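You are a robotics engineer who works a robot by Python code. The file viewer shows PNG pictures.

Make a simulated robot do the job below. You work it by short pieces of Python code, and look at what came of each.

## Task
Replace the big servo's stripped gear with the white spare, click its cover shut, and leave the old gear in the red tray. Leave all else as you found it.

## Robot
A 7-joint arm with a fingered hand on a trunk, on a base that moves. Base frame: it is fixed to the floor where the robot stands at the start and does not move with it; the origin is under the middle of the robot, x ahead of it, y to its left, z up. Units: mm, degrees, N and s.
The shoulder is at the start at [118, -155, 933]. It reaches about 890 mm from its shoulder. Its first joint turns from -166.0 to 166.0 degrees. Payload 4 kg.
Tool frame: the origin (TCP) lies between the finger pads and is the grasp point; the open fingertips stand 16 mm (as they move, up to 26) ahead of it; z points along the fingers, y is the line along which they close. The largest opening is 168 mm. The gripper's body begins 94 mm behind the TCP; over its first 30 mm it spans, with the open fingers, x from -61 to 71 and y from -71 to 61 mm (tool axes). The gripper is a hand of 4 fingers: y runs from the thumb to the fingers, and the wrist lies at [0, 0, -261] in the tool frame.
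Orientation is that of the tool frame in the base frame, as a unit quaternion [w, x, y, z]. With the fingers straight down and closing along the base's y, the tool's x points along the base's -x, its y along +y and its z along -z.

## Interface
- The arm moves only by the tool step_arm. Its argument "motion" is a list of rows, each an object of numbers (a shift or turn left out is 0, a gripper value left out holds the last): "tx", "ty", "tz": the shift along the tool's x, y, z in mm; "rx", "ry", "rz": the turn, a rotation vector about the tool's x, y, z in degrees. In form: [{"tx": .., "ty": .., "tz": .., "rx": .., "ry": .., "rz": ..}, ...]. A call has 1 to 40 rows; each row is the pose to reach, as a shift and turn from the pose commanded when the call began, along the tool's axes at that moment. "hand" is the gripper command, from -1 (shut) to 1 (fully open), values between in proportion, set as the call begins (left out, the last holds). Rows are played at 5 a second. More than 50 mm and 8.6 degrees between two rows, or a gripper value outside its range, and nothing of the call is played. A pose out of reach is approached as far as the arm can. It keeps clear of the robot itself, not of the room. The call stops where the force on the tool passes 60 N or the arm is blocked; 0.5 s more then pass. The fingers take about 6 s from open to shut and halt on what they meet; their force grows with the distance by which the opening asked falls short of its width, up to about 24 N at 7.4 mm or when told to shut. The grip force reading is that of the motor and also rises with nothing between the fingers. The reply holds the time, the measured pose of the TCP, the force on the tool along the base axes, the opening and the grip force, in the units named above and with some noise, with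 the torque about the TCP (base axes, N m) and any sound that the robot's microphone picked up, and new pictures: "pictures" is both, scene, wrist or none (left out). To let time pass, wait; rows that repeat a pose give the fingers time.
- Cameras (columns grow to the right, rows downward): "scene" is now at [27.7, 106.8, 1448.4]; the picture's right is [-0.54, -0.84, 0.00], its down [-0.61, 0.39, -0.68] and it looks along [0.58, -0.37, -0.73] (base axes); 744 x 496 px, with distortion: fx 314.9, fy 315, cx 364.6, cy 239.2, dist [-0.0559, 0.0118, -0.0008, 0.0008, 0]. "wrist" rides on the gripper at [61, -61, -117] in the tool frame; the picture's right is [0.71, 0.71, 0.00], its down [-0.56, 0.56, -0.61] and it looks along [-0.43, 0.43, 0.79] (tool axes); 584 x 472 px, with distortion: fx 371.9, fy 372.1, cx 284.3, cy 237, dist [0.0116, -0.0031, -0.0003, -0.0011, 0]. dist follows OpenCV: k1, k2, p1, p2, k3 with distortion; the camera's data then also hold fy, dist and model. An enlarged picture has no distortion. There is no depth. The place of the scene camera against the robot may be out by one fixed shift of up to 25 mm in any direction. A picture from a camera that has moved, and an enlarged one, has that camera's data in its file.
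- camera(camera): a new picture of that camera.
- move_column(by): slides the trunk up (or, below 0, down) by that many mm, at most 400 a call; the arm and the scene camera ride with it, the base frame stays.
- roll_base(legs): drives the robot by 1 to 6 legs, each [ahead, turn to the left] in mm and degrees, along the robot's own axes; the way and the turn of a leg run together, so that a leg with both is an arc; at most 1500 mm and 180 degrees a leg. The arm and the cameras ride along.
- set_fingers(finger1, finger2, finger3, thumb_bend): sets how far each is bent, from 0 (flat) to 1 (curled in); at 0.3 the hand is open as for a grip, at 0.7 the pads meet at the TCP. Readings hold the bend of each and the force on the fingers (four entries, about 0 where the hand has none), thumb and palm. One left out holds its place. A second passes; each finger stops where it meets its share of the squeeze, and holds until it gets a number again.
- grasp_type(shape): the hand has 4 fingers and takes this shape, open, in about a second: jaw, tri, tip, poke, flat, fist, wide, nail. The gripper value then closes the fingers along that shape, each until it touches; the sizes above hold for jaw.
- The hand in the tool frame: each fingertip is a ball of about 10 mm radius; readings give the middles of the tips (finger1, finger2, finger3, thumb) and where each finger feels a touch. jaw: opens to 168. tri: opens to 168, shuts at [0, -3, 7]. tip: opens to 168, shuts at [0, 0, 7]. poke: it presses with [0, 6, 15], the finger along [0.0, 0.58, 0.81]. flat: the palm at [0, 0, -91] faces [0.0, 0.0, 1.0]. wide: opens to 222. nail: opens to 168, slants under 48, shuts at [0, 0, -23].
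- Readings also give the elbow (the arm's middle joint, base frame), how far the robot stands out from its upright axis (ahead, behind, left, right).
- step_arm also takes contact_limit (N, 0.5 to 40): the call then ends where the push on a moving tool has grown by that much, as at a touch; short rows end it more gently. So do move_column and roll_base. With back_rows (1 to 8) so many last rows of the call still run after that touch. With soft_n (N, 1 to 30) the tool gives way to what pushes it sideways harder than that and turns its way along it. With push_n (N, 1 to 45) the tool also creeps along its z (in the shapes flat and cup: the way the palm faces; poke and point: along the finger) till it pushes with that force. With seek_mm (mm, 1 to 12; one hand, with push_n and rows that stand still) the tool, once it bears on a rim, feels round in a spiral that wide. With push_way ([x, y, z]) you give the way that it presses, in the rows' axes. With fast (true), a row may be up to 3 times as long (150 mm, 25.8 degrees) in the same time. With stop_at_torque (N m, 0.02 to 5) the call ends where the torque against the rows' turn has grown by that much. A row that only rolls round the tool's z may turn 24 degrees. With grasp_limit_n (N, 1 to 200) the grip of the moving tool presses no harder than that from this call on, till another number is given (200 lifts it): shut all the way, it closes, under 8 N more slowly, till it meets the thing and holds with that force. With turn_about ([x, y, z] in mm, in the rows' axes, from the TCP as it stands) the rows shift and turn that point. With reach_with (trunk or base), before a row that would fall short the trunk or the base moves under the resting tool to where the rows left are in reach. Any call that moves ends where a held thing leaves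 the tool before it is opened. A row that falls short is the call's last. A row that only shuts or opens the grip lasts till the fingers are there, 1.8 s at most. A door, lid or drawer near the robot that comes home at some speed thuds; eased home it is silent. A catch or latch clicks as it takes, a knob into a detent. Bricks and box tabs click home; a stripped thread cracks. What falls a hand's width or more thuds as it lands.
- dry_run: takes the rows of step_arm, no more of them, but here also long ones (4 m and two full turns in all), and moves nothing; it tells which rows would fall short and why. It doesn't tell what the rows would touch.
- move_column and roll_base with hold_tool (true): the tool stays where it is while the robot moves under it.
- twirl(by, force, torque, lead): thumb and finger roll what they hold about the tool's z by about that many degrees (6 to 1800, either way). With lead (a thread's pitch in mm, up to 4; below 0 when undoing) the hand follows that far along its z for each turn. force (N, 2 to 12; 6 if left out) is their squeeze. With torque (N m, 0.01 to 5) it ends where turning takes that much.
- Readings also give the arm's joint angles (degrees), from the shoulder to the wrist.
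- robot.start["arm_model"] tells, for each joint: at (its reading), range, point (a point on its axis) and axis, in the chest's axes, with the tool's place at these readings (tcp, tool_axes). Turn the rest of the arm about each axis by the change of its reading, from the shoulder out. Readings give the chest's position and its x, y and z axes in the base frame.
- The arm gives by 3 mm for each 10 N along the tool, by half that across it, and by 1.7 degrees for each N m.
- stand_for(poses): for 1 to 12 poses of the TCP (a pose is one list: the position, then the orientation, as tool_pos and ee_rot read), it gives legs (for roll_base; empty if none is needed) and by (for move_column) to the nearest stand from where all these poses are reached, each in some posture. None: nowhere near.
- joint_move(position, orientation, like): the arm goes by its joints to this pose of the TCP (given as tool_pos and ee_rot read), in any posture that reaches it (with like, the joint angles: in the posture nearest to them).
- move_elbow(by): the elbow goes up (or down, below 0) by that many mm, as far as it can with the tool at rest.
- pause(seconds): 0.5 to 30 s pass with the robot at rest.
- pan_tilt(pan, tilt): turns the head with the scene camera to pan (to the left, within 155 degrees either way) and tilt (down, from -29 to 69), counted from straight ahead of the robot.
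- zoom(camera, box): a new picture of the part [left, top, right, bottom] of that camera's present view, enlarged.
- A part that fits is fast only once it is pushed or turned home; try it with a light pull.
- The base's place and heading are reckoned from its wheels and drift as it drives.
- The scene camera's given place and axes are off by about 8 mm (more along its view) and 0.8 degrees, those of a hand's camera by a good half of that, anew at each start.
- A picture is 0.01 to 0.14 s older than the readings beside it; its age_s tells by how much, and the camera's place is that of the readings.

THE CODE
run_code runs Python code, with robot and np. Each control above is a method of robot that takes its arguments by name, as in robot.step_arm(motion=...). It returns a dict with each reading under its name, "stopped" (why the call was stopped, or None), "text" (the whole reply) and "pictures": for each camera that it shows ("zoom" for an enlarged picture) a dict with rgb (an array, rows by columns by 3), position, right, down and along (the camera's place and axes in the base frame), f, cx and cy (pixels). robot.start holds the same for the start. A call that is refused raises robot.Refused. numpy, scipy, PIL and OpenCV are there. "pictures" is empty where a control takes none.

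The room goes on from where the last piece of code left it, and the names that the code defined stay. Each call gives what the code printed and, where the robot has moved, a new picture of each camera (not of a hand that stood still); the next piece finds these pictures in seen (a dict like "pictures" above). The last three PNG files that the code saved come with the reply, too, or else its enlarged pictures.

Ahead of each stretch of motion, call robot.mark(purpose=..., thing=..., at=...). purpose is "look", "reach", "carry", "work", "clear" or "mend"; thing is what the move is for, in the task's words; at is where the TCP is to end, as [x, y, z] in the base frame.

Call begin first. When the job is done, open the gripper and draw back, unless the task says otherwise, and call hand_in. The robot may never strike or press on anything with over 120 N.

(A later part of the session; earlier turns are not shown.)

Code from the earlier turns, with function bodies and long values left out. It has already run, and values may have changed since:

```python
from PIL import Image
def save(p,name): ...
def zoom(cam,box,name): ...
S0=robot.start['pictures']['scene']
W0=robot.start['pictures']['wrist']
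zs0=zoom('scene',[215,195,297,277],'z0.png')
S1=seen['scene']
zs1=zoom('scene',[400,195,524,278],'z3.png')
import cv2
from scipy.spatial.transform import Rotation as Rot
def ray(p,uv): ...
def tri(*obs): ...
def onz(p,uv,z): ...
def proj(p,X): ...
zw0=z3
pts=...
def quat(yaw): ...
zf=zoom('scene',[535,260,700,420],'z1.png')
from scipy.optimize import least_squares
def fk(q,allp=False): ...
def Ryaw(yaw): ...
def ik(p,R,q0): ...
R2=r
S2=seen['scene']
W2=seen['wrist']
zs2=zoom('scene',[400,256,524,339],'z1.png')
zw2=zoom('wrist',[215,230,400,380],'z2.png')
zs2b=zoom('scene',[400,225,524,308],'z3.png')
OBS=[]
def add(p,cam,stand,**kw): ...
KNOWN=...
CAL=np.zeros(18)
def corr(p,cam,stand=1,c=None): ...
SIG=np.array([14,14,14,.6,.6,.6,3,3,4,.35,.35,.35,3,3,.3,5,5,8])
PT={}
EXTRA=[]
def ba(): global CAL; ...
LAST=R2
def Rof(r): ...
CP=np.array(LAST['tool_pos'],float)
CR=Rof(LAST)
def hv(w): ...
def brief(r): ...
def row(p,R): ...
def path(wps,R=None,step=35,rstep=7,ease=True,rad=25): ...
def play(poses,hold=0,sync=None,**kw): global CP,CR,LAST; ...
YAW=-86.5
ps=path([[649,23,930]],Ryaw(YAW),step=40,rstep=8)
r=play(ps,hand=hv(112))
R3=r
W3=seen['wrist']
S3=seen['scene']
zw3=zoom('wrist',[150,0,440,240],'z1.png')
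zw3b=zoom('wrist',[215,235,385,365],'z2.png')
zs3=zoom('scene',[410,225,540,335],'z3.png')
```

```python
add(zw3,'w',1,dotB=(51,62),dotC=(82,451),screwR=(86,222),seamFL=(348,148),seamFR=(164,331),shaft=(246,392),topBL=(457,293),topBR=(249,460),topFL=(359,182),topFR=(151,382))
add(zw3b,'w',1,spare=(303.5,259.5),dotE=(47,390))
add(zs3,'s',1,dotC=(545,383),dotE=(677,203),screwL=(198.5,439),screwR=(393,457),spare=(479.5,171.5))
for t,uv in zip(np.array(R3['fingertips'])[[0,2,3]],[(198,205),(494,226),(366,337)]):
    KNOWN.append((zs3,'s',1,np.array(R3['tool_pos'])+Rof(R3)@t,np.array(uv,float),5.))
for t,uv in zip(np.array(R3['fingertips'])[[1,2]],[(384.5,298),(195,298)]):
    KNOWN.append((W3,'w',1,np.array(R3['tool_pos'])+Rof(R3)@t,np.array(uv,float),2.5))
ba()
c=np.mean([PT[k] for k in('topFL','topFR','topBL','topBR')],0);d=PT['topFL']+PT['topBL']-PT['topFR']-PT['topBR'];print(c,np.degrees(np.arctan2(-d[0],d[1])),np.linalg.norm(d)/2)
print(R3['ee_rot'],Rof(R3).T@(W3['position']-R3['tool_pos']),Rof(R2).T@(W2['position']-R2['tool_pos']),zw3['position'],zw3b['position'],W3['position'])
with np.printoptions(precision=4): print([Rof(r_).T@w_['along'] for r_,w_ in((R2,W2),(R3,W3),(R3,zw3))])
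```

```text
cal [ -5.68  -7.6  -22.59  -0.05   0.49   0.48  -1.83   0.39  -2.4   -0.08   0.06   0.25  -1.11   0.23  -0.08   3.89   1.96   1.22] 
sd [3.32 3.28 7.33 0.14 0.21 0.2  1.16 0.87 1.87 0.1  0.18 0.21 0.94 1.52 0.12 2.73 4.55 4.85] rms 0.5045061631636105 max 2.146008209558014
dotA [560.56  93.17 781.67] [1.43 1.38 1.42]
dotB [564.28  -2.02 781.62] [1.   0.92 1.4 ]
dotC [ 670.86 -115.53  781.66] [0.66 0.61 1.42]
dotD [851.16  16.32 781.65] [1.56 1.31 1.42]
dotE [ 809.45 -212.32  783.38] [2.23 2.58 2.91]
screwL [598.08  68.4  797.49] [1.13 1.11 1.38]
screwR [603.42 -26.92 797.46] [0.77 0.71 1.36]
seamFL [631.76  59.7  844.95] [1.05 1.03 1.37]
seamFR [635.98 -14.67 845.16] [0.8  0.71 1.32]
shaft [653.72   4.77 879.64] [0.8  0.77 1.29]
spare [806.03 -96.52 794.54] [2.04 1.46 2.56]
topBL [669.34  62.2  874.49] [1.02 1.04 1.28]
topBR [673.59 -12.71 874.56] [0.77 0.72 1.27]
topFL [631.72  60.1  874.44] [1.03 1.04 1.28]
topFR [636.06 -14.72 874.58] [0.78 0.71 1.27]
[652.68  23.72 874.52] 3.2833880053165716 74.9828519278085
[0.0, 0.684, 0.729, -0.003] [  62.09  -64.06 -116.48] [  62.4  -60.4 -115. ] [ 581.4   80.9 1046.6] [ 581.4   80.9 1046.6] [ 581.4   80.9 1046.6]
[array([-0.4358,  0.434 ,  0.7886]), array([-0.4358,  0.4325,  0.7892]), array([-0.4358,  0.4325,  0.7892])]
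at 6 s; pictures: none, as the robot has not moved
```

```python
def axes(p):
    Rm=np.array([p['right'],p['down'],p['along']],float).T;U,_,V=np.linalg.svd(Rm);return U@V
R0=robot.start
RTC=Rof(R0).T@axes(W0)
with np.printoptions(precision=4): print(RTC, Rof(R2).T@axes(W2),Rof(R3).T@axes(W3),sep='\n')
for r_ in (R0,R2,R3):
    t,RR=fk(r_['joint angles']);print(r_['tool_pos'],t+r_['chest position'],np.degrees(Rot.from_matrix(RR@Rof(r_).T).as_rotvec()))
print(S1['position'],S2['position'],S3['position'])
print(robot.dry_run(motion=[{'tx':0}])['text'])
print(np.array(R3['tool_pos'])+np.array(R3['fingertips'])@Rof(R3).T)
q=robot.camera(camera='wrist');print(q['text'],q['pictures']['wrist']['position'])
```

```text
[[ 0.7076 -0.5571 -0.4346]
 [ 0.7066  0.5574  0.4359]
 [-0.0006 -0.6156  0.7881]]
[[ 0.7065 -0.5576 -0.4358]
 [ 0.7077  0.5576  0.4339]
 [ 0.001  -0.615   0.7885]]
[[ 0.7057 -0.5587 -0.4358]
 [ 0.7085  0.5576  0.4325]
 [ 0.0014 -0.614   0.7893]]
[323.0, -178.8, 988.2] [ 322.86 -179.24  988.76] [-0.01  0.    0.  ]
[497.8, -178.9, 988.9] [ 497.4  -177.99  988.36] [0.01 0.1  0.  ]
[648.8, 22.5, 930.1] [647.98  22.8  930.06] [-0.01  0.09 -0.02]
[  44.8  181.6 1451.7] [ 218.5  182.4 1451.8] [ 218.7  182.3 1451.8]
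every row is in reach
fingertips at the last pose, as now bent (base frame): [[644.0, 89.0, 922.0], [713.0, 28.0, 922.0], [652.0, -41.0, 922.0], [583.0, 20.0, 922.0]]
[[644.56  86.93 922.44]
 [713.38  27.49 922.41]
 [652.73 -42.71 923.37]
 [583.41  18.2  923.49]]
taken [ 581.4   80.9 1046.6]
at 6 s; pictures: scene, wrist
```

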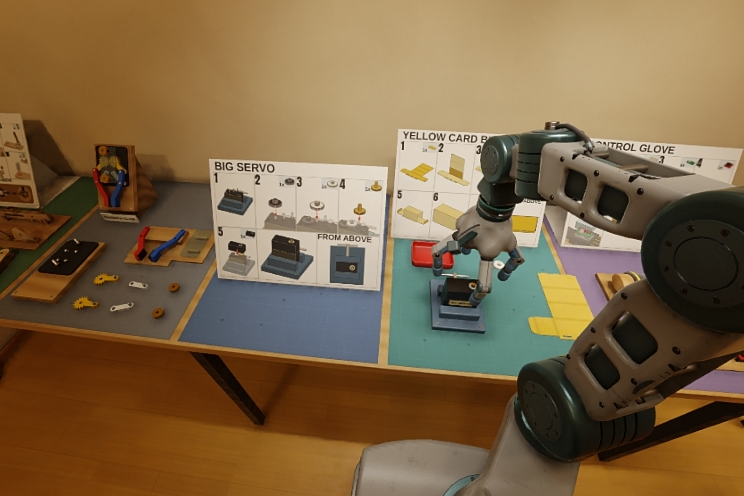

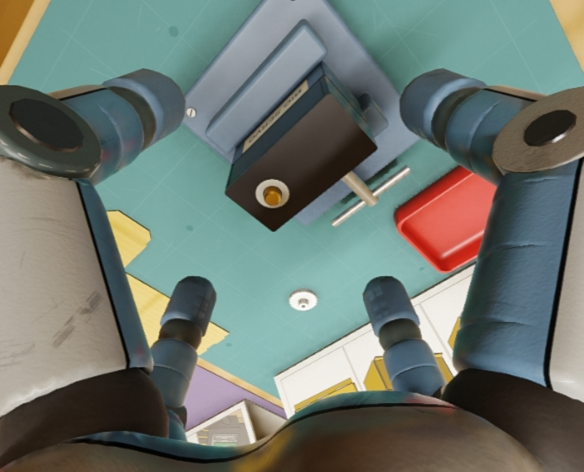

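```python
RTC=Rot.from_matrix([RTC,Rof(R2).T@axes(W2),Rof(R3).T@axes(W3)]).mean().as_matrix()
def tpose(r):
    t,RR=fk(r['joint angles']);t=t+r['chest position']
    return (t+np.array(r['tool_pos']))/2, Rot.from_matrix([RR,Rof(r)]).mean().as_matrix()
def fixw(p,r,key):
    t,R=tpose(r);p['position']=t+R@np.array([61,-61,-117.]);A=R@RTC
    p['right'],p['down'],p['along']=A[:,0],A[:,1],A[:,2];p['view']=key;p['tp']=(t,R);return p
for p in (W0,zw0): fixw(p,R0,'w0')
for p in (W2,zw2): fixw(p,R2,'w2')
for p in (W3,zw3,zw3b): fixw(p,R3,'w3')
for p in (S0,zs0): p['view']='s0'
for p in (S1,zs1,zf): p['view']='s1'
for p in (S2,zs2,zs2b,S3,zs3):
    p['view']='s2'
    for k in('position','right','down','along'): p[k]=np.array(zs2[k])
def fixs(p):
    p['view']='s2'
    for k in('position','right','down','along'): p[k]=np.array(zs2[k])
    return p
VO={}
def corrv(p,cam,st=1,c=None,vo=None):
    q=corr(p,cam,st,c);v=(VO if vo is None else vo).get(p.get('view'))
    if v is not None:
        Rr=Rot.from_rotvec(np.radians(v[3:])).as_matrix();piv=p['tp'][0] if 'tp' in p else q['position']
        q['position']=piv+Rr@(q['position']-piv)+v[:3]
        for k in('right','down','along'): q[k]=Rr@q[k]
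    return q
def ba(show=None):
    global CAL
    names=sorted({o[3] for o in OBS if sum(1 for u in OBS if u[3]==o[3])>1});views=sorted({o[0]['view'] for o in OBS});nv=len(views)
    X0=[PT[n] if n in PT else tri(*[(corrv(o[0],o[1],o[2]),o[4]) for o in OBS if o[3]==n])[0] for n in names]
    def f(v):
        c=v[:18];vo=dict(zip(views,v[18:18+6*nv].reshape(-1,6)));X=dict(zip(names,v[18+6*nv:].reshape(-1,3)));res=[c/SIG];cache={}
        for k in views: res.append(vo[k]/np.array([.5,.5,.5,.08,.08,.08] if k[0]=='w' else [1,1,1,.08,.08,.08]))
        for p,cam,st,n,uv in OBS:
            if n not in X: continue
            if id(p) not in cache: cache[id(p)]=corrv(p,cam,st,c,vo)
            res.append((proj(cache[id(p)],X[n])-uv)/1.3)
        for p,cam,st,P,uv,s in KNOWN: res.append((proj(corr(p,cam,st,c),P)-uv)/s)
        for grp in (['topFL','topFR','topBL','topBR'],['screwL','screwR'],['dotA','dotB','dotC','dotD','dotE']):
            z=np.array([X[g][2] for g in grp]);res.append((z-z.mean())/.2)
        for e in EXTRA: res.append(np.atleast_1d(e(X,c)))
        return np.concatenate(res)
    s=least_squares(f,np.r_[CAL,np.ravel([VO.get(k,np.zeros(6)) for k in views]),np.ravel(X0)],loss='soft_l1',x_scale='jac',max_nfev=25)
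    CAL=s.x[:18];VO.update(zip(views,s.x[18:18+6*nv].reshape(-1,6)));PT.update(zip(names,s.x[18+6*nv:].reshape(-1,3)))
    sd=np.sqrt(np.diag(np.linalg.inv(s.jac.T@s.jac)))
    print('cal',CAL,'\nsd',sd[:18],'rms',np.sqrt(np.mean(s.fun**2)),'max',np.abs(s.fun).max())
    for k in views: print(k,VO[k],end='; ')
    print()
    for i,n in enumerate(names):
        if show is None or n in show: print(n,PT[n],sd[18+6*nv+3*i:21+6*nv+3*i])
t3,Rr3=tpose(R3)
KNOWN=KNOWN[:6]+[(W3,'w',1,t3+Rr3@t,np.array(uv,float),2.5) for t,uv in zip([(0,65,7),(-65,0,7)],[(384.5,298),(195,298)])]
ba()
c=np.mean([PT[k] for k in('topFL','topFR','topBL','topBR')],0);d=PT['topFL']+PT['topBL']-PT['topFR']-PT['topBR'];print(c,np.degrees(np.arctan2(-d[0],d[1])),np.linalg.norm(d)/2)
print([proj(corr(W3,'w'),t3+Rr3@np.array(t)) for t in [(65,0,7),(0,65,7),(-65,0,7),(0,-65,7)]])
```

```text
cal [ -4.79  -8.76 -24.49   0.06   0.63   0.51  -2.63  -1.93  -1.67  -0.17   0.03   0.04  -0.7    1.37  -0.07   1.99   2.27   0.51] 
sd [3.84 3.71 7.34 0.17 0.23 0.21 1.06 0.87 1.7  0.13 0.18 0.23 1.35 1.67 0.13 2.89 4.77 5.35] rms 0.4610310064389925 max 2.3372644615312765
s0 [-0.05  0.05 -0.11 -0.01  0.02 -0.01]; s1 [-0.16 -0.23 -0.2   0.01  0.01 -0.01]; s2 [ 0.15  0.19  0.13  0.01 -0.01  0.01]; w0 [ 0.03  0.08  0.01  0.01 -0.01 -0.  ]; w2 [ 0.02 -0.1   0.18  0.   -0.    0.02]; w3 [-0.04  0.01 -0.15  0.    0.   -0.01]; 
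dotA [561.95  92.69 780.36] [1.4  1.31 1.5 ]
dotB [565.69  -2.95 780.35] [1.   0.92 1.48]
dotC [ 672.63 -116.62  780.36] [0.8  0.83 1.5 ]
dotD [853.44  15.03 780.36] [1.73 1.4  1.5 ]
dotE [ 813.57 -215.21  780.36] [1.35 1.47 1.5 ]
screwL [599.42  67.85 796.44] [1.15 1.08 1.46]
screwR [604.89 -27.68 796.39] [0.85 0.78 1.45]
seamFL [632.81  59.05 844.26] [1.09 1.01 1.44]
seamFR [637.37 -15.33 844.25] [0.88 0.78 1.38]
shaft [654.94   4.25 878.89] [0.9  0.82 1.33]
spare [809.61 -98.38 791.74] [2.09 1.52 2.35]
topBL [670.3   61.65 873.84] [1.1  1.02 1.35]
topBR [674.81 -13.22 873.88] [0.88 0.81 1.34]
topFL [632.74  59.5  873.75] [1.08 1.01 1.35]
topFR [637.33 -15.27 873.86] [0.87 0.79 1.33]
[653.79  23.16 873.83] 3.480023316960602 74.95894414016223
[array([430.16, 107.95]), array([384.43, 297.5 ]), array([195.24, 297.71]), array([153.95, 108.06])]
at 6 s; pictures: none, as the robot has not moved
```

```python
COV=np.array([654.0,23.3,867])
robot.mark(purpose='reach',thing="big servo's cover",at=COV.tolist())
r=play(path([COV+[0,0,25],COV],step=20),hand=hv(92));R4=r
zw4=fixw(zoom('wrist',[130,90,440,340],'z1.png'),r,'w4')
print({n:proj(corrv(zw4,'w'),X).round(0).tolist() for n,X in PT.items()},tpose(r)[0])
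zs=zoom('scene',[410,245,534,335],'z2.png')
```

```text
t 7.8 pos [654.0, 24.8, 865.7] yaw/ry/rx [-86.35   0.24  -0.25] F [0.3, -0.4, -0.4] M [0.02, 0.03, 0.0] w 91.6 g 0.1 stop None
   ff [0.1, 0.0, 0.0, 0.0, 0.1, 0.0] tips [[55.2, 0.3, 7.2], [0.5, 55.6, 7.6], [-55.4, -0.1, 6.3], [-0.4, -54.7, 6.8]]
   > joints allow a turn about the tool's z of: [170.0, -190.0]
{'dotA': [259.0, -427.0], 'dotB': [3.0, -75.0], 'dotC': [65.0, 351.0], 'dotD': [580.0, 433.0], 'screwL': [288.0, -163.0], 'screwR': [51.0, 113.0], 'seamFL': [364.0, 47.0], 'seamFR': [136.0, 258.0], 'shaft': [232.0, 358.0], 'spare': [320.0, 509.0], 'topBL': [507.0, 241.0], 'topBR': [240.0, 424.0], 'topFL': [379.0, 108.0], 'topFR': [111.0, 340.0], 'dotE': [161.0, 575.0]} [653.89  24.63 866.21]
at 8 s; pictures: scene, wrist, z1.png, z2.png
```

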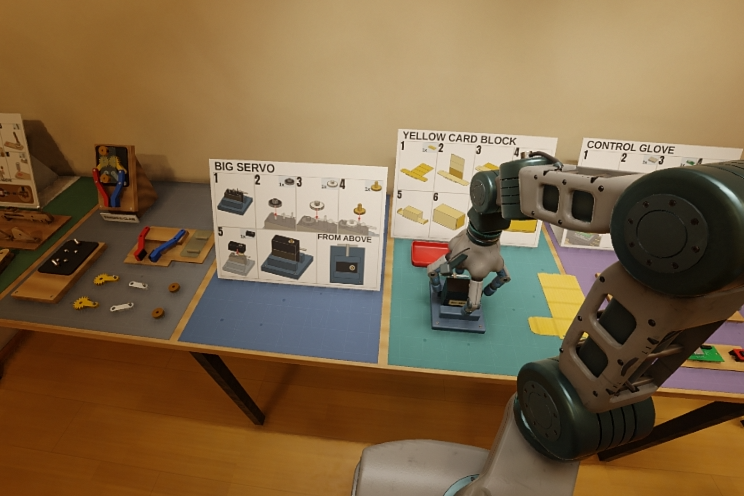

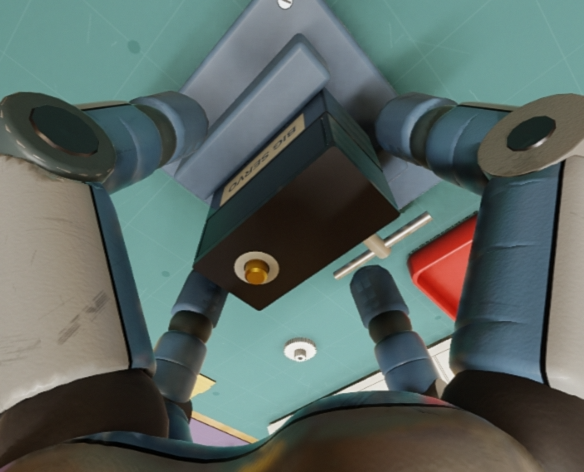

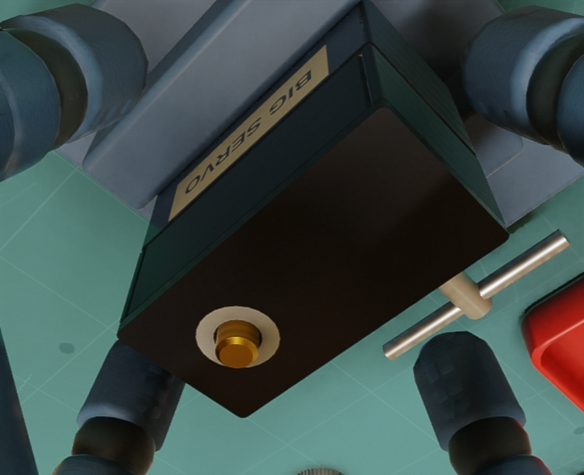

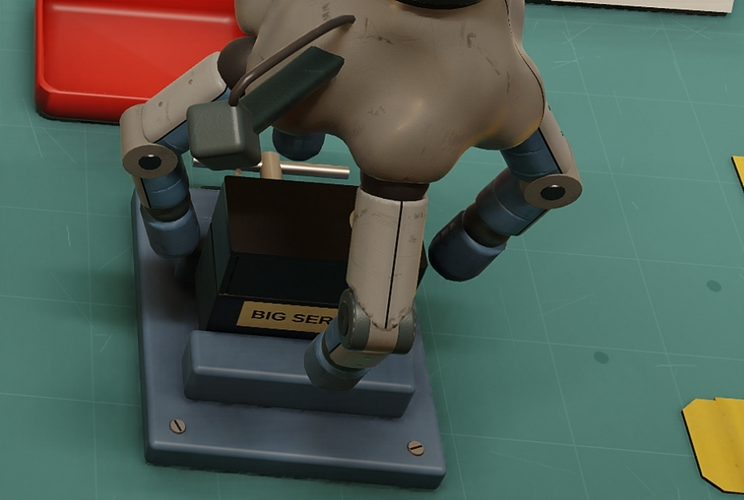

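```python
zw4b=fixw(zoom('wrist',[250,310,350,391],'z1.png'),R4,'w4')
zw4c=fixw(zoom('wrist',[110,0,320,170],'z2.png'),R4,'w4')
add(zw4,'w',1,topFL=(383,105),topFR=(116,336),topBL=(510,237),topBR=(244,419),shaft=(237,351),seamFL=(371,41),seamFR=(142,250),dotC=(67,348))
for p in (zw4b,zw4c): print({n:proj(corrv(p,'w'),PT[n]).round(0).tolist() for n in ('spare','dotB','screwL')})
```

```text
{'spare': [291.0, 289.0], 'dotB': [-687.0, -1519.0], 'screwL': [194.0, -1791.0]}
{'spare': [528.0, 1001.0], 'dotB': [60.0, 136.0], 'screwL': [482.0, 6.0]}
at 8 s; pictures: z1.png, z2.png
```

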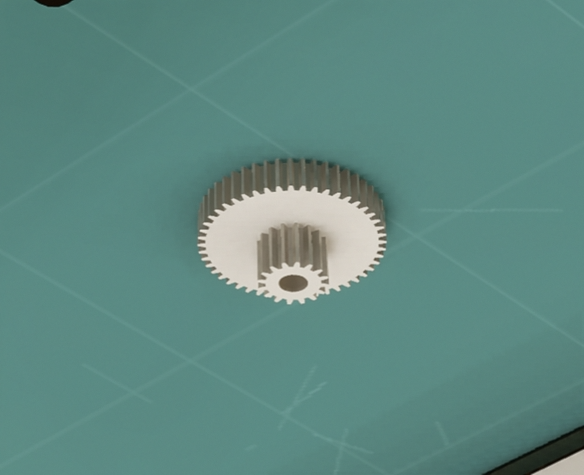

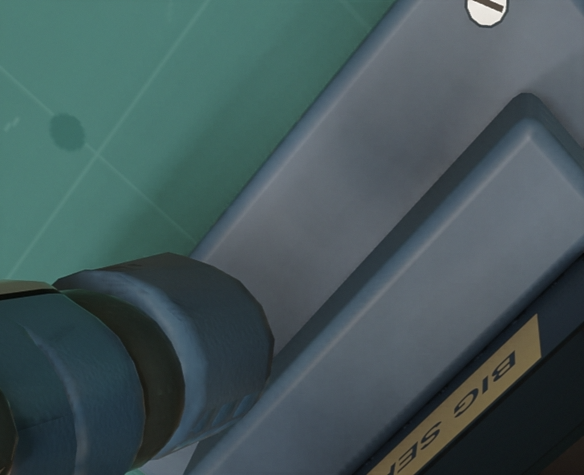

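```python
add(zw4b,'w',1,spare=(292.5,283));add(zw4c,'w',1,dotB=(67,132),screwL=(487,4))
ba()
c=np.mean([PT[k] for k in('topFL','topFR','topBL','topBR')],0);d=PT['topFL']+PT['topBL']-PT['topFR']-PT['topBR'];print(c,np.degrees(np.arctan2(-d[0],d[1])),np.linalg.norm(d)/2)
print('tool',tpose(R4)[0]+VO['w4'][:3])
q=corrv(zw4b,'w');s=PT['spare']
for dz in range(0,16): print(dz,proj(q,s-[0,0,dz]),end=' ')
dist=(s-[0,0,7]-q['position'])@q['along'];print('wheel dia',189*dist/q['f'],'pinion',72*(dist-5)/q['f'],'hole',29*(dist-5)/q['f'])
```

```text
cal [ -6.29  -7.75 -22.87   0.03   0.62   0.52  -2.74  -1.8   -2.37  -0.1    0.08   0.06  -1.33   1.34  -0.07   2.35   2.03   0.93] 
sd [3.85 3.68 7.23 0.16 0.22 0.21 1.06 0.85 1.68 0.11 0.18 0.22 1.34 1.66 0.13 2.92 4.68 5.31] rms 0.5281437740522228 max 2.4360610680621053
s0 [-0.07  0.03 -0.16 -0.01  0.02 -0.01]; s1 [-0.22 -0.14 -0.19  0.01  0.01 -0.  ]; s2 [ 0.13  0.32  0.09  0.02 -0.    0.01]; w0 [ 0.04  0.06  0.02  0.01 -0.01 -0.01]; w2 [-0.01 -0.12  0.09 -0.    0.    0.01]; w3 [ 0.12  0.41 -0.56  0.01 -0.01 -0.04]; w4 [-0.11 -0.39  0.45 -0.01  0.    0.04]; 
dotA [561.74  93.59 779.26] [1.4  1.27 1.4 ]
dotB [565.43  -2.32 779.24] [0.96 0.88 1.38]
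dotC [ 672.77 -116.41  779.26] [0.71 0.79 1.4 ]
dotD [854.13  15.73 779.26] [1.63 1.37 1.4 ]
dotE [ 814.   -215.18  779.25] [1.31 1.42 1.4 ]
screwL [599.36  68.57 795.42] [1.11 1.04 1.38]
screwR [604.81 -27.2  795.37] [0.83 0.77 1.37]
seamFL [633.01  60.07 843.18] [1.08 0.99 1.38]
seamFR [637.55 -14.7  843.14] [0.85 0.78 1.32]
shaft [655.06   4.82 878.05] [0.87 0.82 1.29]
spare [809.24 -97.74 791.54] [1.69 1.4  1.87]
topBL [670.53  62.28 873.13] [1.07 1.   1.3 ]
topBR [675.07 -12.74 873.17] [0.83 0.8  1.28]
topFL [632.85  60.06 873.06] [1.06 0.99 1.29]
topFR [637.45 -14.84 873.17] [0.83 0.78 1.28]
[653.98  23.69 873.13] 3.4891297678560007 75.10292329748486
tool [653.78  24.24 866.67]
0 [292.89 282.93] 1 [292.71 277.17] 2 [292.52 271.44] 3 [292.34 265.74] 4 [292.15 260.07] 5 [291.97 254.42] 6 [291.79 248.8 ] 7 [291.61 243.2 ] 8 [291.43 237.63] 9 [291.25 232.09] 10 [291.08 226.57] 11 [290.9  221.08] 12 [290.72 215.62] 13 [290.55 210.18] 14 [290.38 204.76] 15 [290.2  199.37] wheel dia 29.045795822402958 pinion 10.899326849520909 hole 4.3900066477237
at 8 s; pictures: none, as the robot has not moved
```

```python
r=play([(CP,CR)],hand=hv(24),grasp_limit_n=22)
print(r['text'])
```

```text
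t 9.9 pos [653.9, 25.1, 865.4] yaw/ry/rx [-86.35   0.16  -0.17] F [-0.1, 0.5, -0.8] M [0.0, -0.02, -0.01] w 51.4 g 21.8 stop None
   ff [22.2, 15.0, 21.0, 0.0, 13.7, 0.0] tips [[43.1, -0.1, 6.8], [-0.5, 25.3, 4.4], [-45.5, -0.5, 6.4], [0.1, -25.9, 4.4]]
   > mean force: [-0.13, 0.19, 0.02]
   > touch: [[37.3, 0.2, 6.7], [-0.8, 18.9, 5.2], [-37.6, -0.2, 7.1], [0.2, -18.6, 4.3]]
   > joints allow a turn about the tool's z of: [170.0, -190.0]
time_s: 9.9
tool_pos: [653.9, 25.1, 865.4]
ee_rot: [0.0, 0.684, 0.729, -0.002]
contact_force: [-0.1, 0.5, -0.8]
mean force: [-0.13, 0.19, 0.02]
moment: [0.0, -0.02, -0.01]
grip_width: 51.4
grasp_force: 21.8
shape: jaw
bend: [0.54, 0.63, 0.53, 0.6]
finger forces: [22.2, 15.0, 21.0, 0.0, 13.7, 0.0]
fingertips: [[43.1, -0.1, 6.8], [-0.5, 25.3, 4.4], [-45.5, -0.5, 6.4], [0.1, -25.9, 4.4]]
touch: [[37.3, 0.2, 6.7], [-0.8, 18.9, 5.2], [-37.6, -0.2, 7.1], [0.2, -18.6, 4.3]]
joint angles: [27.2, -47.6, 1.3, 126.5, 0.2, 52.4, 16.6]
elbow: [420.8, -62.2, 1273.8]
joints allow a turn about the tool's z of: [170.0, -190.0]
trunk travel left (down, up): [-497.0, 93.0]
robot x, y, heading: [175.2, -0.8, 0.1]
stands out: [555.0, 255.0, 267.0, 267.0]
chest position: [175.2, 0.5, 1013.3]
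chest axes: [[1.0, -0.0005, -0.0003], [0.0005, 1.0, -0.0001], [0.0003, 0.0001, 1.0]]
head pan, tilt: [10.0, 45.0]
at 10 s; pictures: scene, wrist
```

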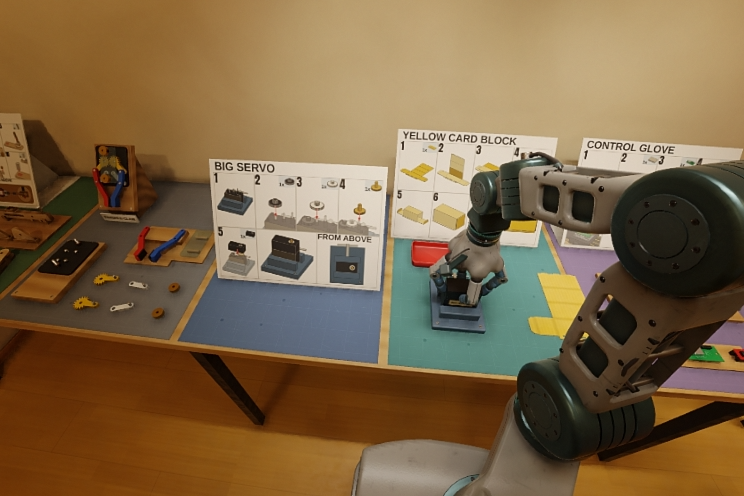

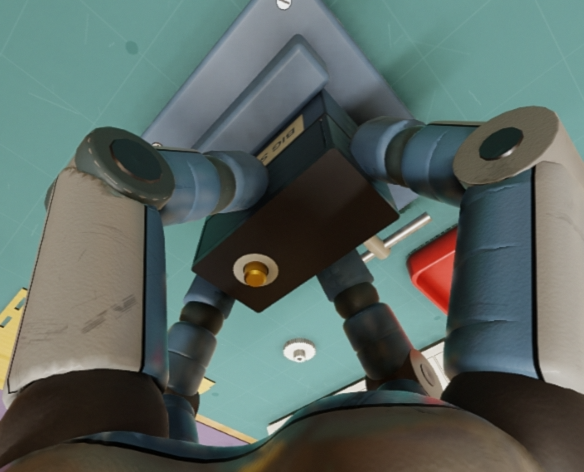

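```python
R5=r;COV_CP=CP.copy();COV_CR=CR.copy();W5=fixw(seen['wrist'],r,'w5')
zw5=fixw(zoom('wrist',[130,90,440,340],'ref_cover.png'),r,'w5')
robot.mark(purpose='work',thing="big servo's cover",at=(CP+[0,0,14]).tolist())
r=play(path([CP+[0,0,14]],step=2.5,ease=False),contact_limit=35)
```

```text
t 11.9 pos [654.4, 24.0, 882.0] yaw/ry/rx [-86.35   0.16  -0.17] F [0.8, -0.2, 0.1] M [0.01, -0.06, 0.01] w 51.0 g 21.7 stop None
   ff [23.3, 14.5, 22.4, 0.0, 13.0, 0.0] tips [[42.9, -0.3, 6.1], [-0.5, 25.3, 4.4], [-45.5, -0.5, 6.4], [0.1, -25.9, 4.4]]
   > touch: [[37.4, 0.2, 6.5], [0.1, 19.2, 4.7], [-39.1, -0.2, 6.7], [0.1, -19.5, 4.0]]
   > joints allow a turn about the tool's z of: [170.0, -190.0]
   > heard: pop
at 12 s; pictures: scene, wrist, ref_cover.png
```

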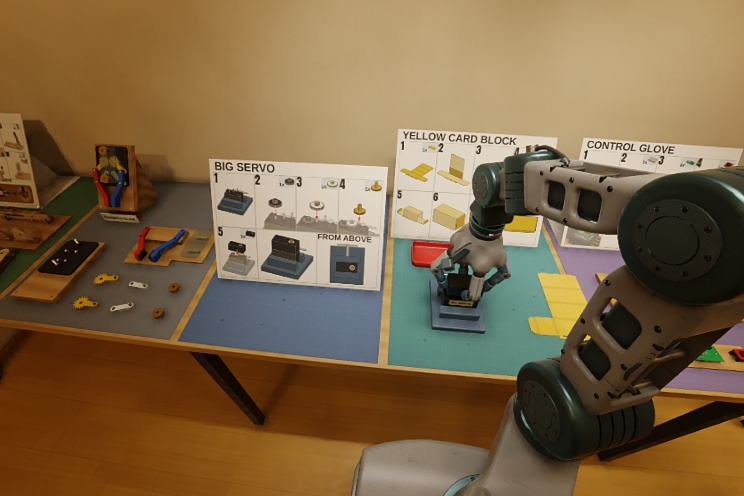

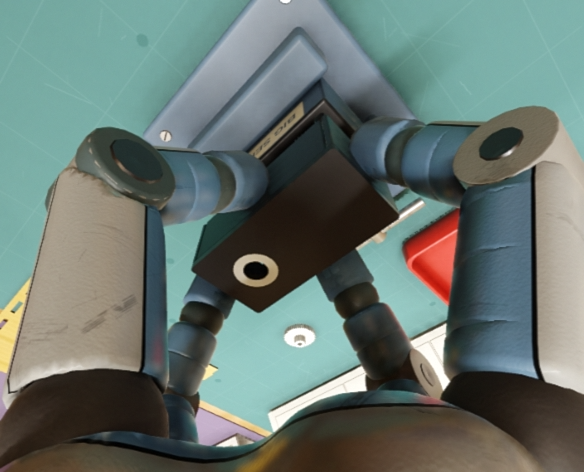

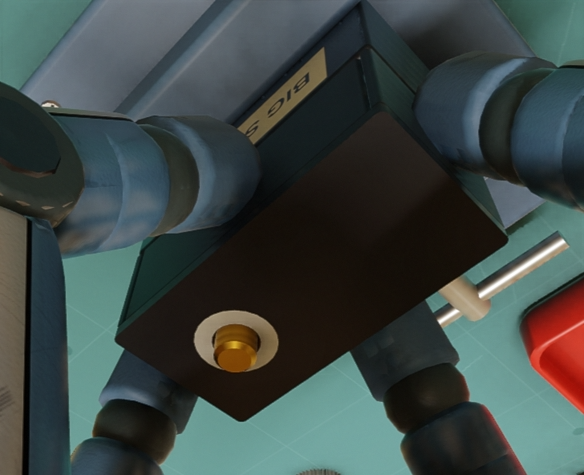

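```python
R6=r
def topview(p,z,x0,x1,y0,y1,s=2,name='top.png',marks=()):
    xs=np.arange(x1,x0,-1/s);ys=np.arange(y1,y0,-1/s);Y,X=np.meshgrid(ys,xs)
    V=np.stack([X,Y,np.full_like(X,z)],-1)-p['position'];zz=V@p['along'];x=V@p['right']/zz;y=V@p['down']/zz
    if 'dist' in p:
        k1,k2,p1,p2,k3=p['dist'];r2=x*x+y*y;k=1+k1*r2+k2*r2*r2;x,y=x*k+2*p1*x*y+p2*(r2+2*x*x),y*k+p1*(r2+2*y*y)+2*p2*x*y
    im=cv2.remap(np.asarray(p['rgb']).astype(np.uint8),(p['cx']+p['f']*x).astype(np.float32),(p['cy']+p['f']*y).astype(np.float32),cv2.INTER_CUBIC)
    for (mx,my,mr) in marks: cv2.circle(im,(int(round((y1-my)*s*16)),int(round((x1-mx)*s*16))),int(mr*s*16),(255,0,255),1,cv2.LINE_AA,4)
    if name: Image.fromarray(im).save(name)
    return im
im=topview(corrv(S2,'s'),779.3,450,950,-300,300,1.6,None)
for x in range(450,950,50): cv2.line(im,(0,int((950-x)*1.6)),(960,int((950-x)*1.6)),(255,255,255),1);cv2.putText(im,str(x),(0,int((950-x)*1.6)-2),0,.4,(255,255,0))
for y in range(-300,300,50): cv2.line(im,(int((300-y)*1.6),0),(int((300-y)*1.6),800),(255,255,255),1);cv2.putText(im,str(y),(int((300-y)*1.6)+2,12),0,.4,(255,0,0))
Image.fromarray(im).save('top.png')
for P in [(555,30,800),(605,-120,800),(809,-98,790),(825,80,800)]:
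    q,e=ik(np.array(P)-[175,0,1013.3],Ryaw(YAW),np.array(r['joint angles']));print(P,q.round(0),e)
```

```text
(555, 30, 800) [ 34. -68.  -2. 147.  -0.  35.  31.] 0.0026475951551561978
(605, -120, 800) [ 46. -46.   5. 139.  -0.  36.  -4.] 0.0012005564953441008
(809, -98, 790) [ 32. -30.  37.  92.  -0.  51.  -5.] 0.002418918799620426
(825, 80, 800) [ 16. -32.  39.  86.  -0.  55.  13.] 0.0029068036434904965
at 12 s; pictures: top.png
```

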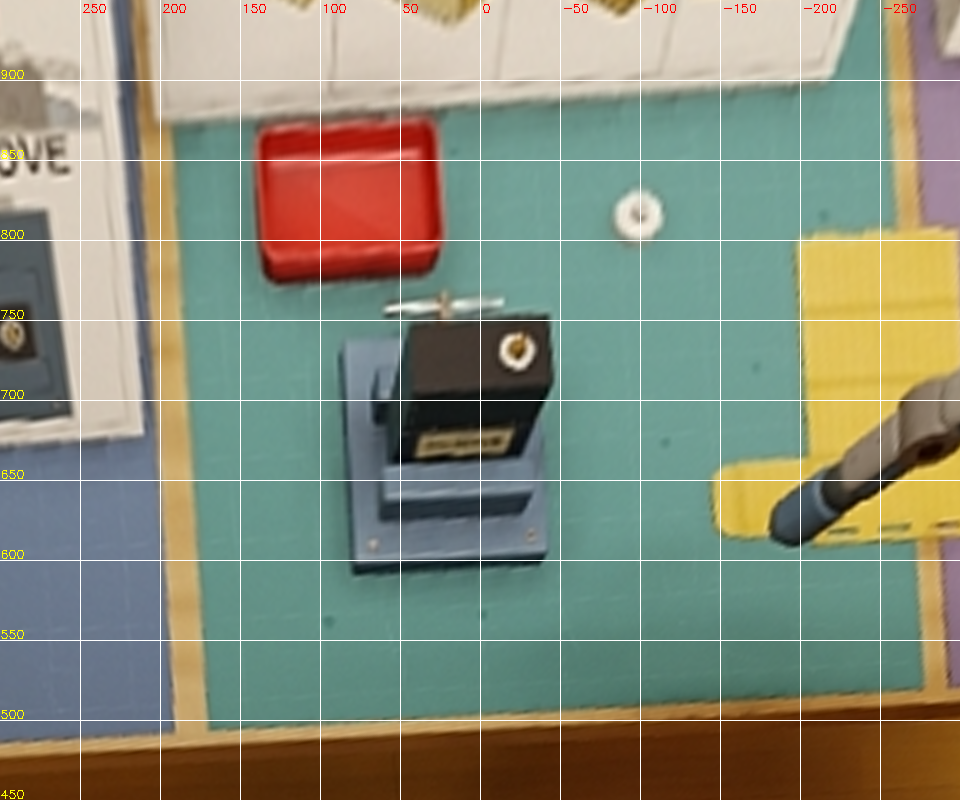

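```python
PARK=np.array([582,-118,803.2])
robot.mark(purpose='carry',thing="big servo's cover",at=PARK.tolist())
ps=path([[COV[0],COV[1],930],[PARK[0],PARK[1],925],PARK+[0,0,7]],step=28,rad=20)
print(len(ps),robot.dry_run(motion=[row(p,R) for p,R in ps])['text'])
r=play(ps)
r=play(path([PARK+[0,0,-4]],step=2,ease=False),contact_limit=3)
```

```text
15 every row is in reach
fingertips at the last pose, as now bent (base frame): [[579.0, -74.0, 804.0], [606.0, -115.0, 805.0], [584.0, -162.0, 803.0], [555.0, -118.0, 806.0]]
t 15.4 pos [580.5, -117.2, 810.5] yaw/ry/rx [-86.68   0.08  -0.08] F [0.3, 0.1, 0.2] M [-0.02, 0.04, 0.02] w 50.6 g 22.4 stop None
   ff [24.1, 13.0, 23.7, 0.1, 11.2, 0.1] tips [[42.9, -0.3, 6.1], [-0.5, 25.3, 4.4], [-45.2, 0.2, 6.4], [-0.3, -26.0, 4.9]]
   > touch: [[37.1, -0.5, 6.2], [-0.4, 18.6, 4.5], [-37.7, -1.1, 5.9], [-0.2, -18.7, 5.5]]
   > joints allow a turn about the tool's z of: [170.0, -170.0]
t 17.2 pos [581.3, -117.1, 801.8] yaw/ry/rx [-86.68   0.08  -0.08] F [0.3, -0.1, 1.3] M [-0.04, 0.01, -0.02] w 50.7 g 22.1 stop stopped in row 6: the force on the tool changed by as much as was asked; the commanded pose now lies on the row's line, as far along as the tool got
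   ff [24.3, 12.8, 23.8, 0.0, 11.5, 0.1] tips [[42.9, -0.3, 6.1], [-0.5, 25.3, 4.4], [-45.2, 0.2, 6.4], [-0.3, -26.0, 4.9]]
   > touch: [[36.7, -0.2, 6.8], [-0.4, 18.9, 5.2], [-38.2, 0.2, 6.1], [0.2, -18.7, 5.9]]
   > joints allow a turn about the tool's z of: [170.0, -170.0]
   > stopped in row 6: the force on the tool changed by as much as was asked; the commanded pose now lies on the row's line, as far along as the tool got
at 17 s; pictures: scene, wrist
```

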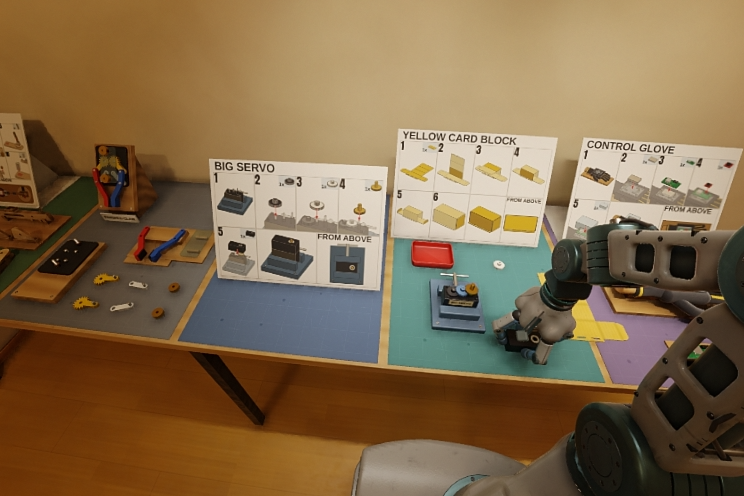

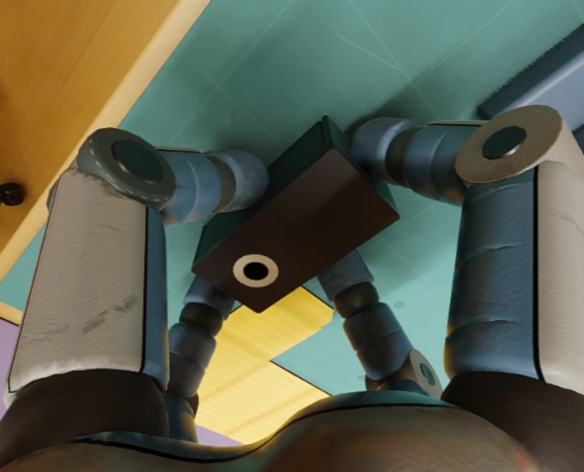

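```python
R7=r;W7=fixw(seen['wrist'],r,'w7')
CP=np.array([PARK[0],PARK[1],tpose(r)[0][2]]);CR=Ryaw(YAW);PARK_CP=CP.copy();print(CP)
def play(poses,hold=0,sync=None,**kw):
    global CP,CR,LAST
    poses=list(poses)+[poses[-1]]*hold
    r=robot.step_arm(motion=[row(p,R) for p,R in poses],**kw);LAST=r
    t,Rm=tpose(r)
    if sync or 'soft_n' in kw or 'seek_mm' in kw: CP=t;CR=Rm if 'soft_n' in kw else poses[-1][1]
    elif r['stopped']:
        P=[(CP,CR)]+poses;best=None
        for (a,Ra),(b,Rb) in zip(P[:-1],P[1:]):
            d=b-a;u=np.clip((t-a)@d/max(d@d,1e-9),0,1);x=a+u*d;e=np.linalg.norm(x-t)
            if best is None or e<best[0]: best=(e,x,Rot.from_rotvec(u*Rot.from_matrix(Rb@Ra.T).as_rotvec()).as_matrix()@Ra)
        CP,CR=best[1],best[2]
    else:
        CP,CR=np.array(poses[-1][0],float),poses[-1][1]
        if 'push_n' in kw: CP[2]=t[2]
    brief(r);print('   CP',CP,'tp',t);return r
zs7=fixs(zoom('scene',[428,268,492,320],'z1.png'))
def crop(p,box,k,name):
    im=Image.fromarray(np.asarray(p['rgb']).astype(np.uint8)).crop(box);im.resize((im.width*k,im.height*k),Image.BICUBIC).save(name)
crop(zs7,(240,160,520,350),4,'z2.png')
```

```text
[ 582.   -118.    801.82]
at 17 s; pictures: z1.png, z2.png
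```

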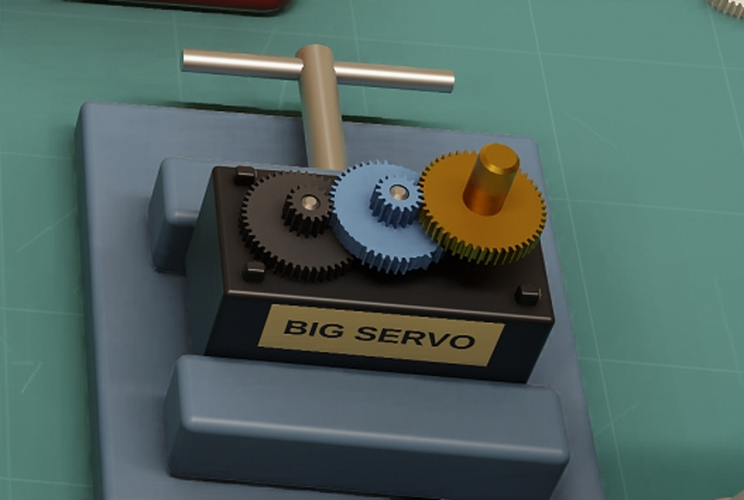

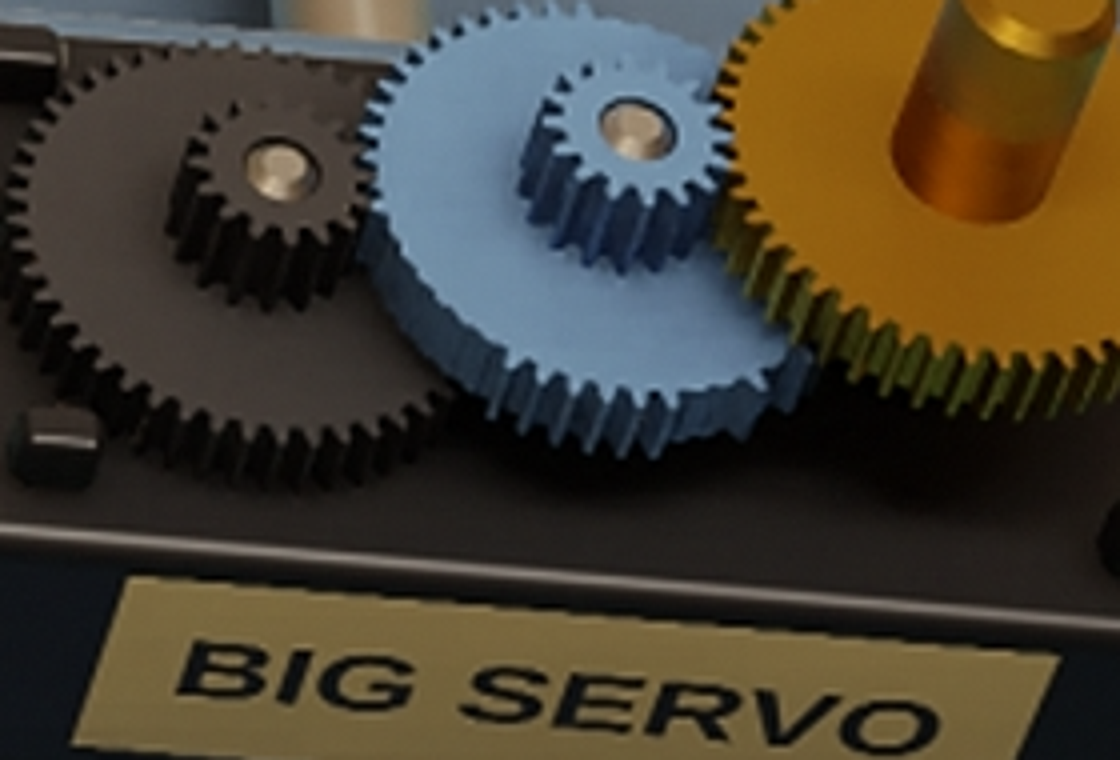

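```python
q=corrv(zs7,'s');SH=PT['shaft'].copy();UX=np.array([-np.sin(np.radians(3.5)),np.cos(np.radians(3.5)),0]);UY=np.array([UX[1],-UX[0],0])
for nm,b in(('brass',SH),('mid',SH+18.75*UX),('dark',SH+37.5*UX)):
    print(nm,b,[(z,proj(q,[b[0],b[1],z]).round(0).tolist()) for z in (878,866,862,858,854,850)])
robot.mark(purpose='clear',thing="big servo's cover",at=[582,-118,850])
r=play([(CP,CR)],hand=hv(90))
r=play(path([[582,-118,845]],step=30))
robot.mark(purpose='reach',thing="brass output gear",at=[655,4.5,880])
r=play(path([[590,-105,915],[655,4.4,912]],step=35,rad=40),hand=hv(50));R8=r
zw8=fixw(zoom('wrist',[200,95,390,250],'z1.png'),r,'w8')
```

```text
brass [655.06   4.82 878.05] [(878, [499.0, 160.0]), (866, [486.0, 192.0]), (862, [482.0, 202.0]), (858, [477.0, 212.0]), (854, [473.0, 223.0]), (850, [469.0, 233.0])]
mid [653.91  23.53 878.05] [(878, [415.0, 154.0]), (866, [403.0, 185.0]), (862, [399.0, 196.0]), (858, [395.0, 206.0]), (854, [392.0, 216.0]), (850, [388.0, 226.0])]
dark [652.77  42.25 878.05] [(878, [332.0, 147.0]), (866, [321.0, 179.0]), (862, [317.0, 189.0]), (858, [314.0, 199.0]), (854, [310.0, 209.0]), (850, [307.0, 219.0])]
t 18.5 pos [581.4, -117.0, 801.7] yaw/ry/rx [-86.68   0.16  -0.  ] F [0.4, 0.2, 0.3] M [-0.03, 0.02, 0.0] w 90.3 g 0.0 stop None
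   ff [0.1, 0.1, 0.1, 0.0, 0.1, 0.1] tips [[55.3, -0.4, 7.0], [-0.2, 54.5, 6.4], [-56.2, -0.2, 7.4], [0.5, -53.4, 6.7]]
   > mean force: [-0.07, -0.18, 0.37]
   > joints allow a turn about the tool's z of: [170.0, -170.0]
   CP [ 582.   -118.    801.82] tp [ 581.62 -116.87  801.77]
t 19.3 pos [580.3, -115.3, 845.0] yaw/ry/rx [-86.68  -0.    -0.16] F [0.4, 0.0, -0.3] M [-0.01, 0.0, 0.01] w 90.0 g 0.1 stop None
   ff [0.1, 0.0, 0.1, 0.0, 0.1, 0.0] tips [[55.3, -0.4, 7.0], [-0.2, 54.5, 6.4], [-54.9, -1.1, 7.0], [0.5, -53.4, 6.7]]
   > joints allow a turn about the tool's z of: [180.0, -170.0]
   CP [ 582. -118.  845.] tp [ 580.3  -115.03  844.46]
t 21.5 pos [655.2, 5.4, 912.6] yaw/ry/rx [-86.68   0.08  -0.08] F [0.0, -0.5, -0.5] M [0.01, 0.0, 0.01] w 48.9 g 0.1 stop None
   ff [0.0, 0.0, 0.0, 0.0, 0.0, 0.0] tips [[33.6, -0.5, 7.5], [0.6, 34.6, 6.6], [-33.6, -0.2, 7.3], [0.2, -34.2, 7.1]]
   > joints allow a turn about the tool's z of: [160.0, -190.0]
   CP [655.    4.4 912. ] tp [654.98   5.87 912.07]
at 21 s; pictures: scene, wrist, z1.png
```

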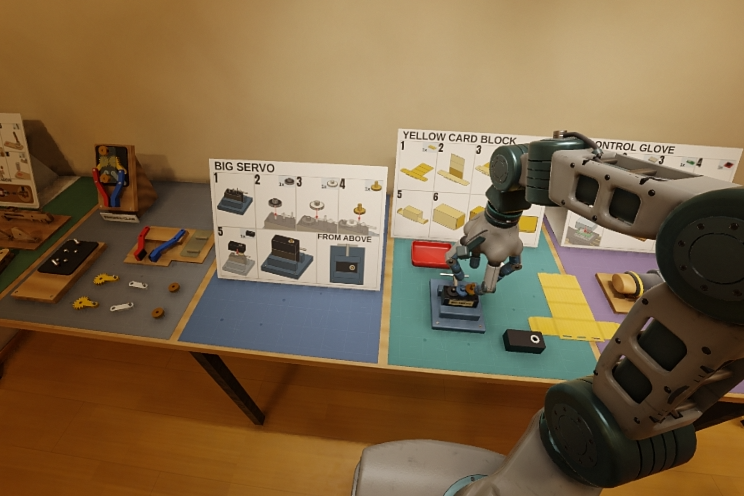

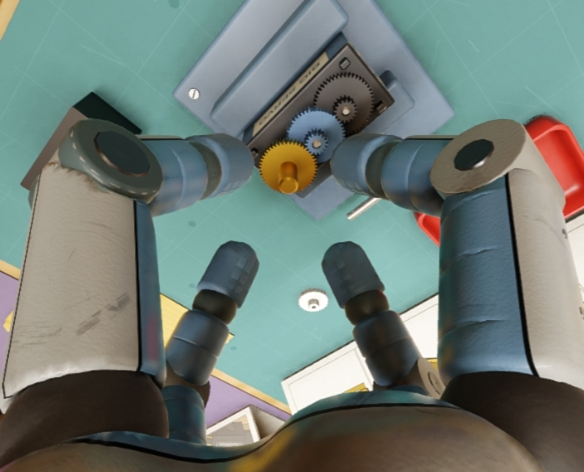

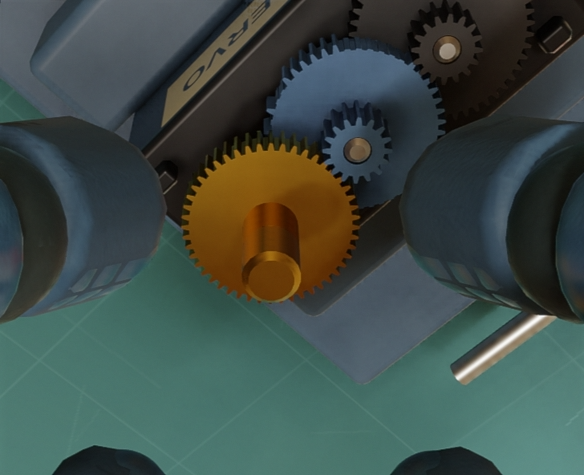

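```python
W8=fixw(seen['wrist'],R8,'w8')
zw8b=fixw(zoom('wrist',[250,100,360,200],'z1.png'),R8,'w8')
zw8c=fixw(zoom('wrist',[160,30,400,224],'z2.png'),R8,'w8')
zw8d=fixw(zoom('wrist',[200,225,400,387],'z3.png'),R8,'w8')
print({n:proj(corrv(zw8,'w'),PT[n]).round(1).tolist() for n in ('shaft',)})
```

```text
{'shaft': [271.5, 286.5]}
at 21 s; pictures: z1.png, z2.png, z3.png
```

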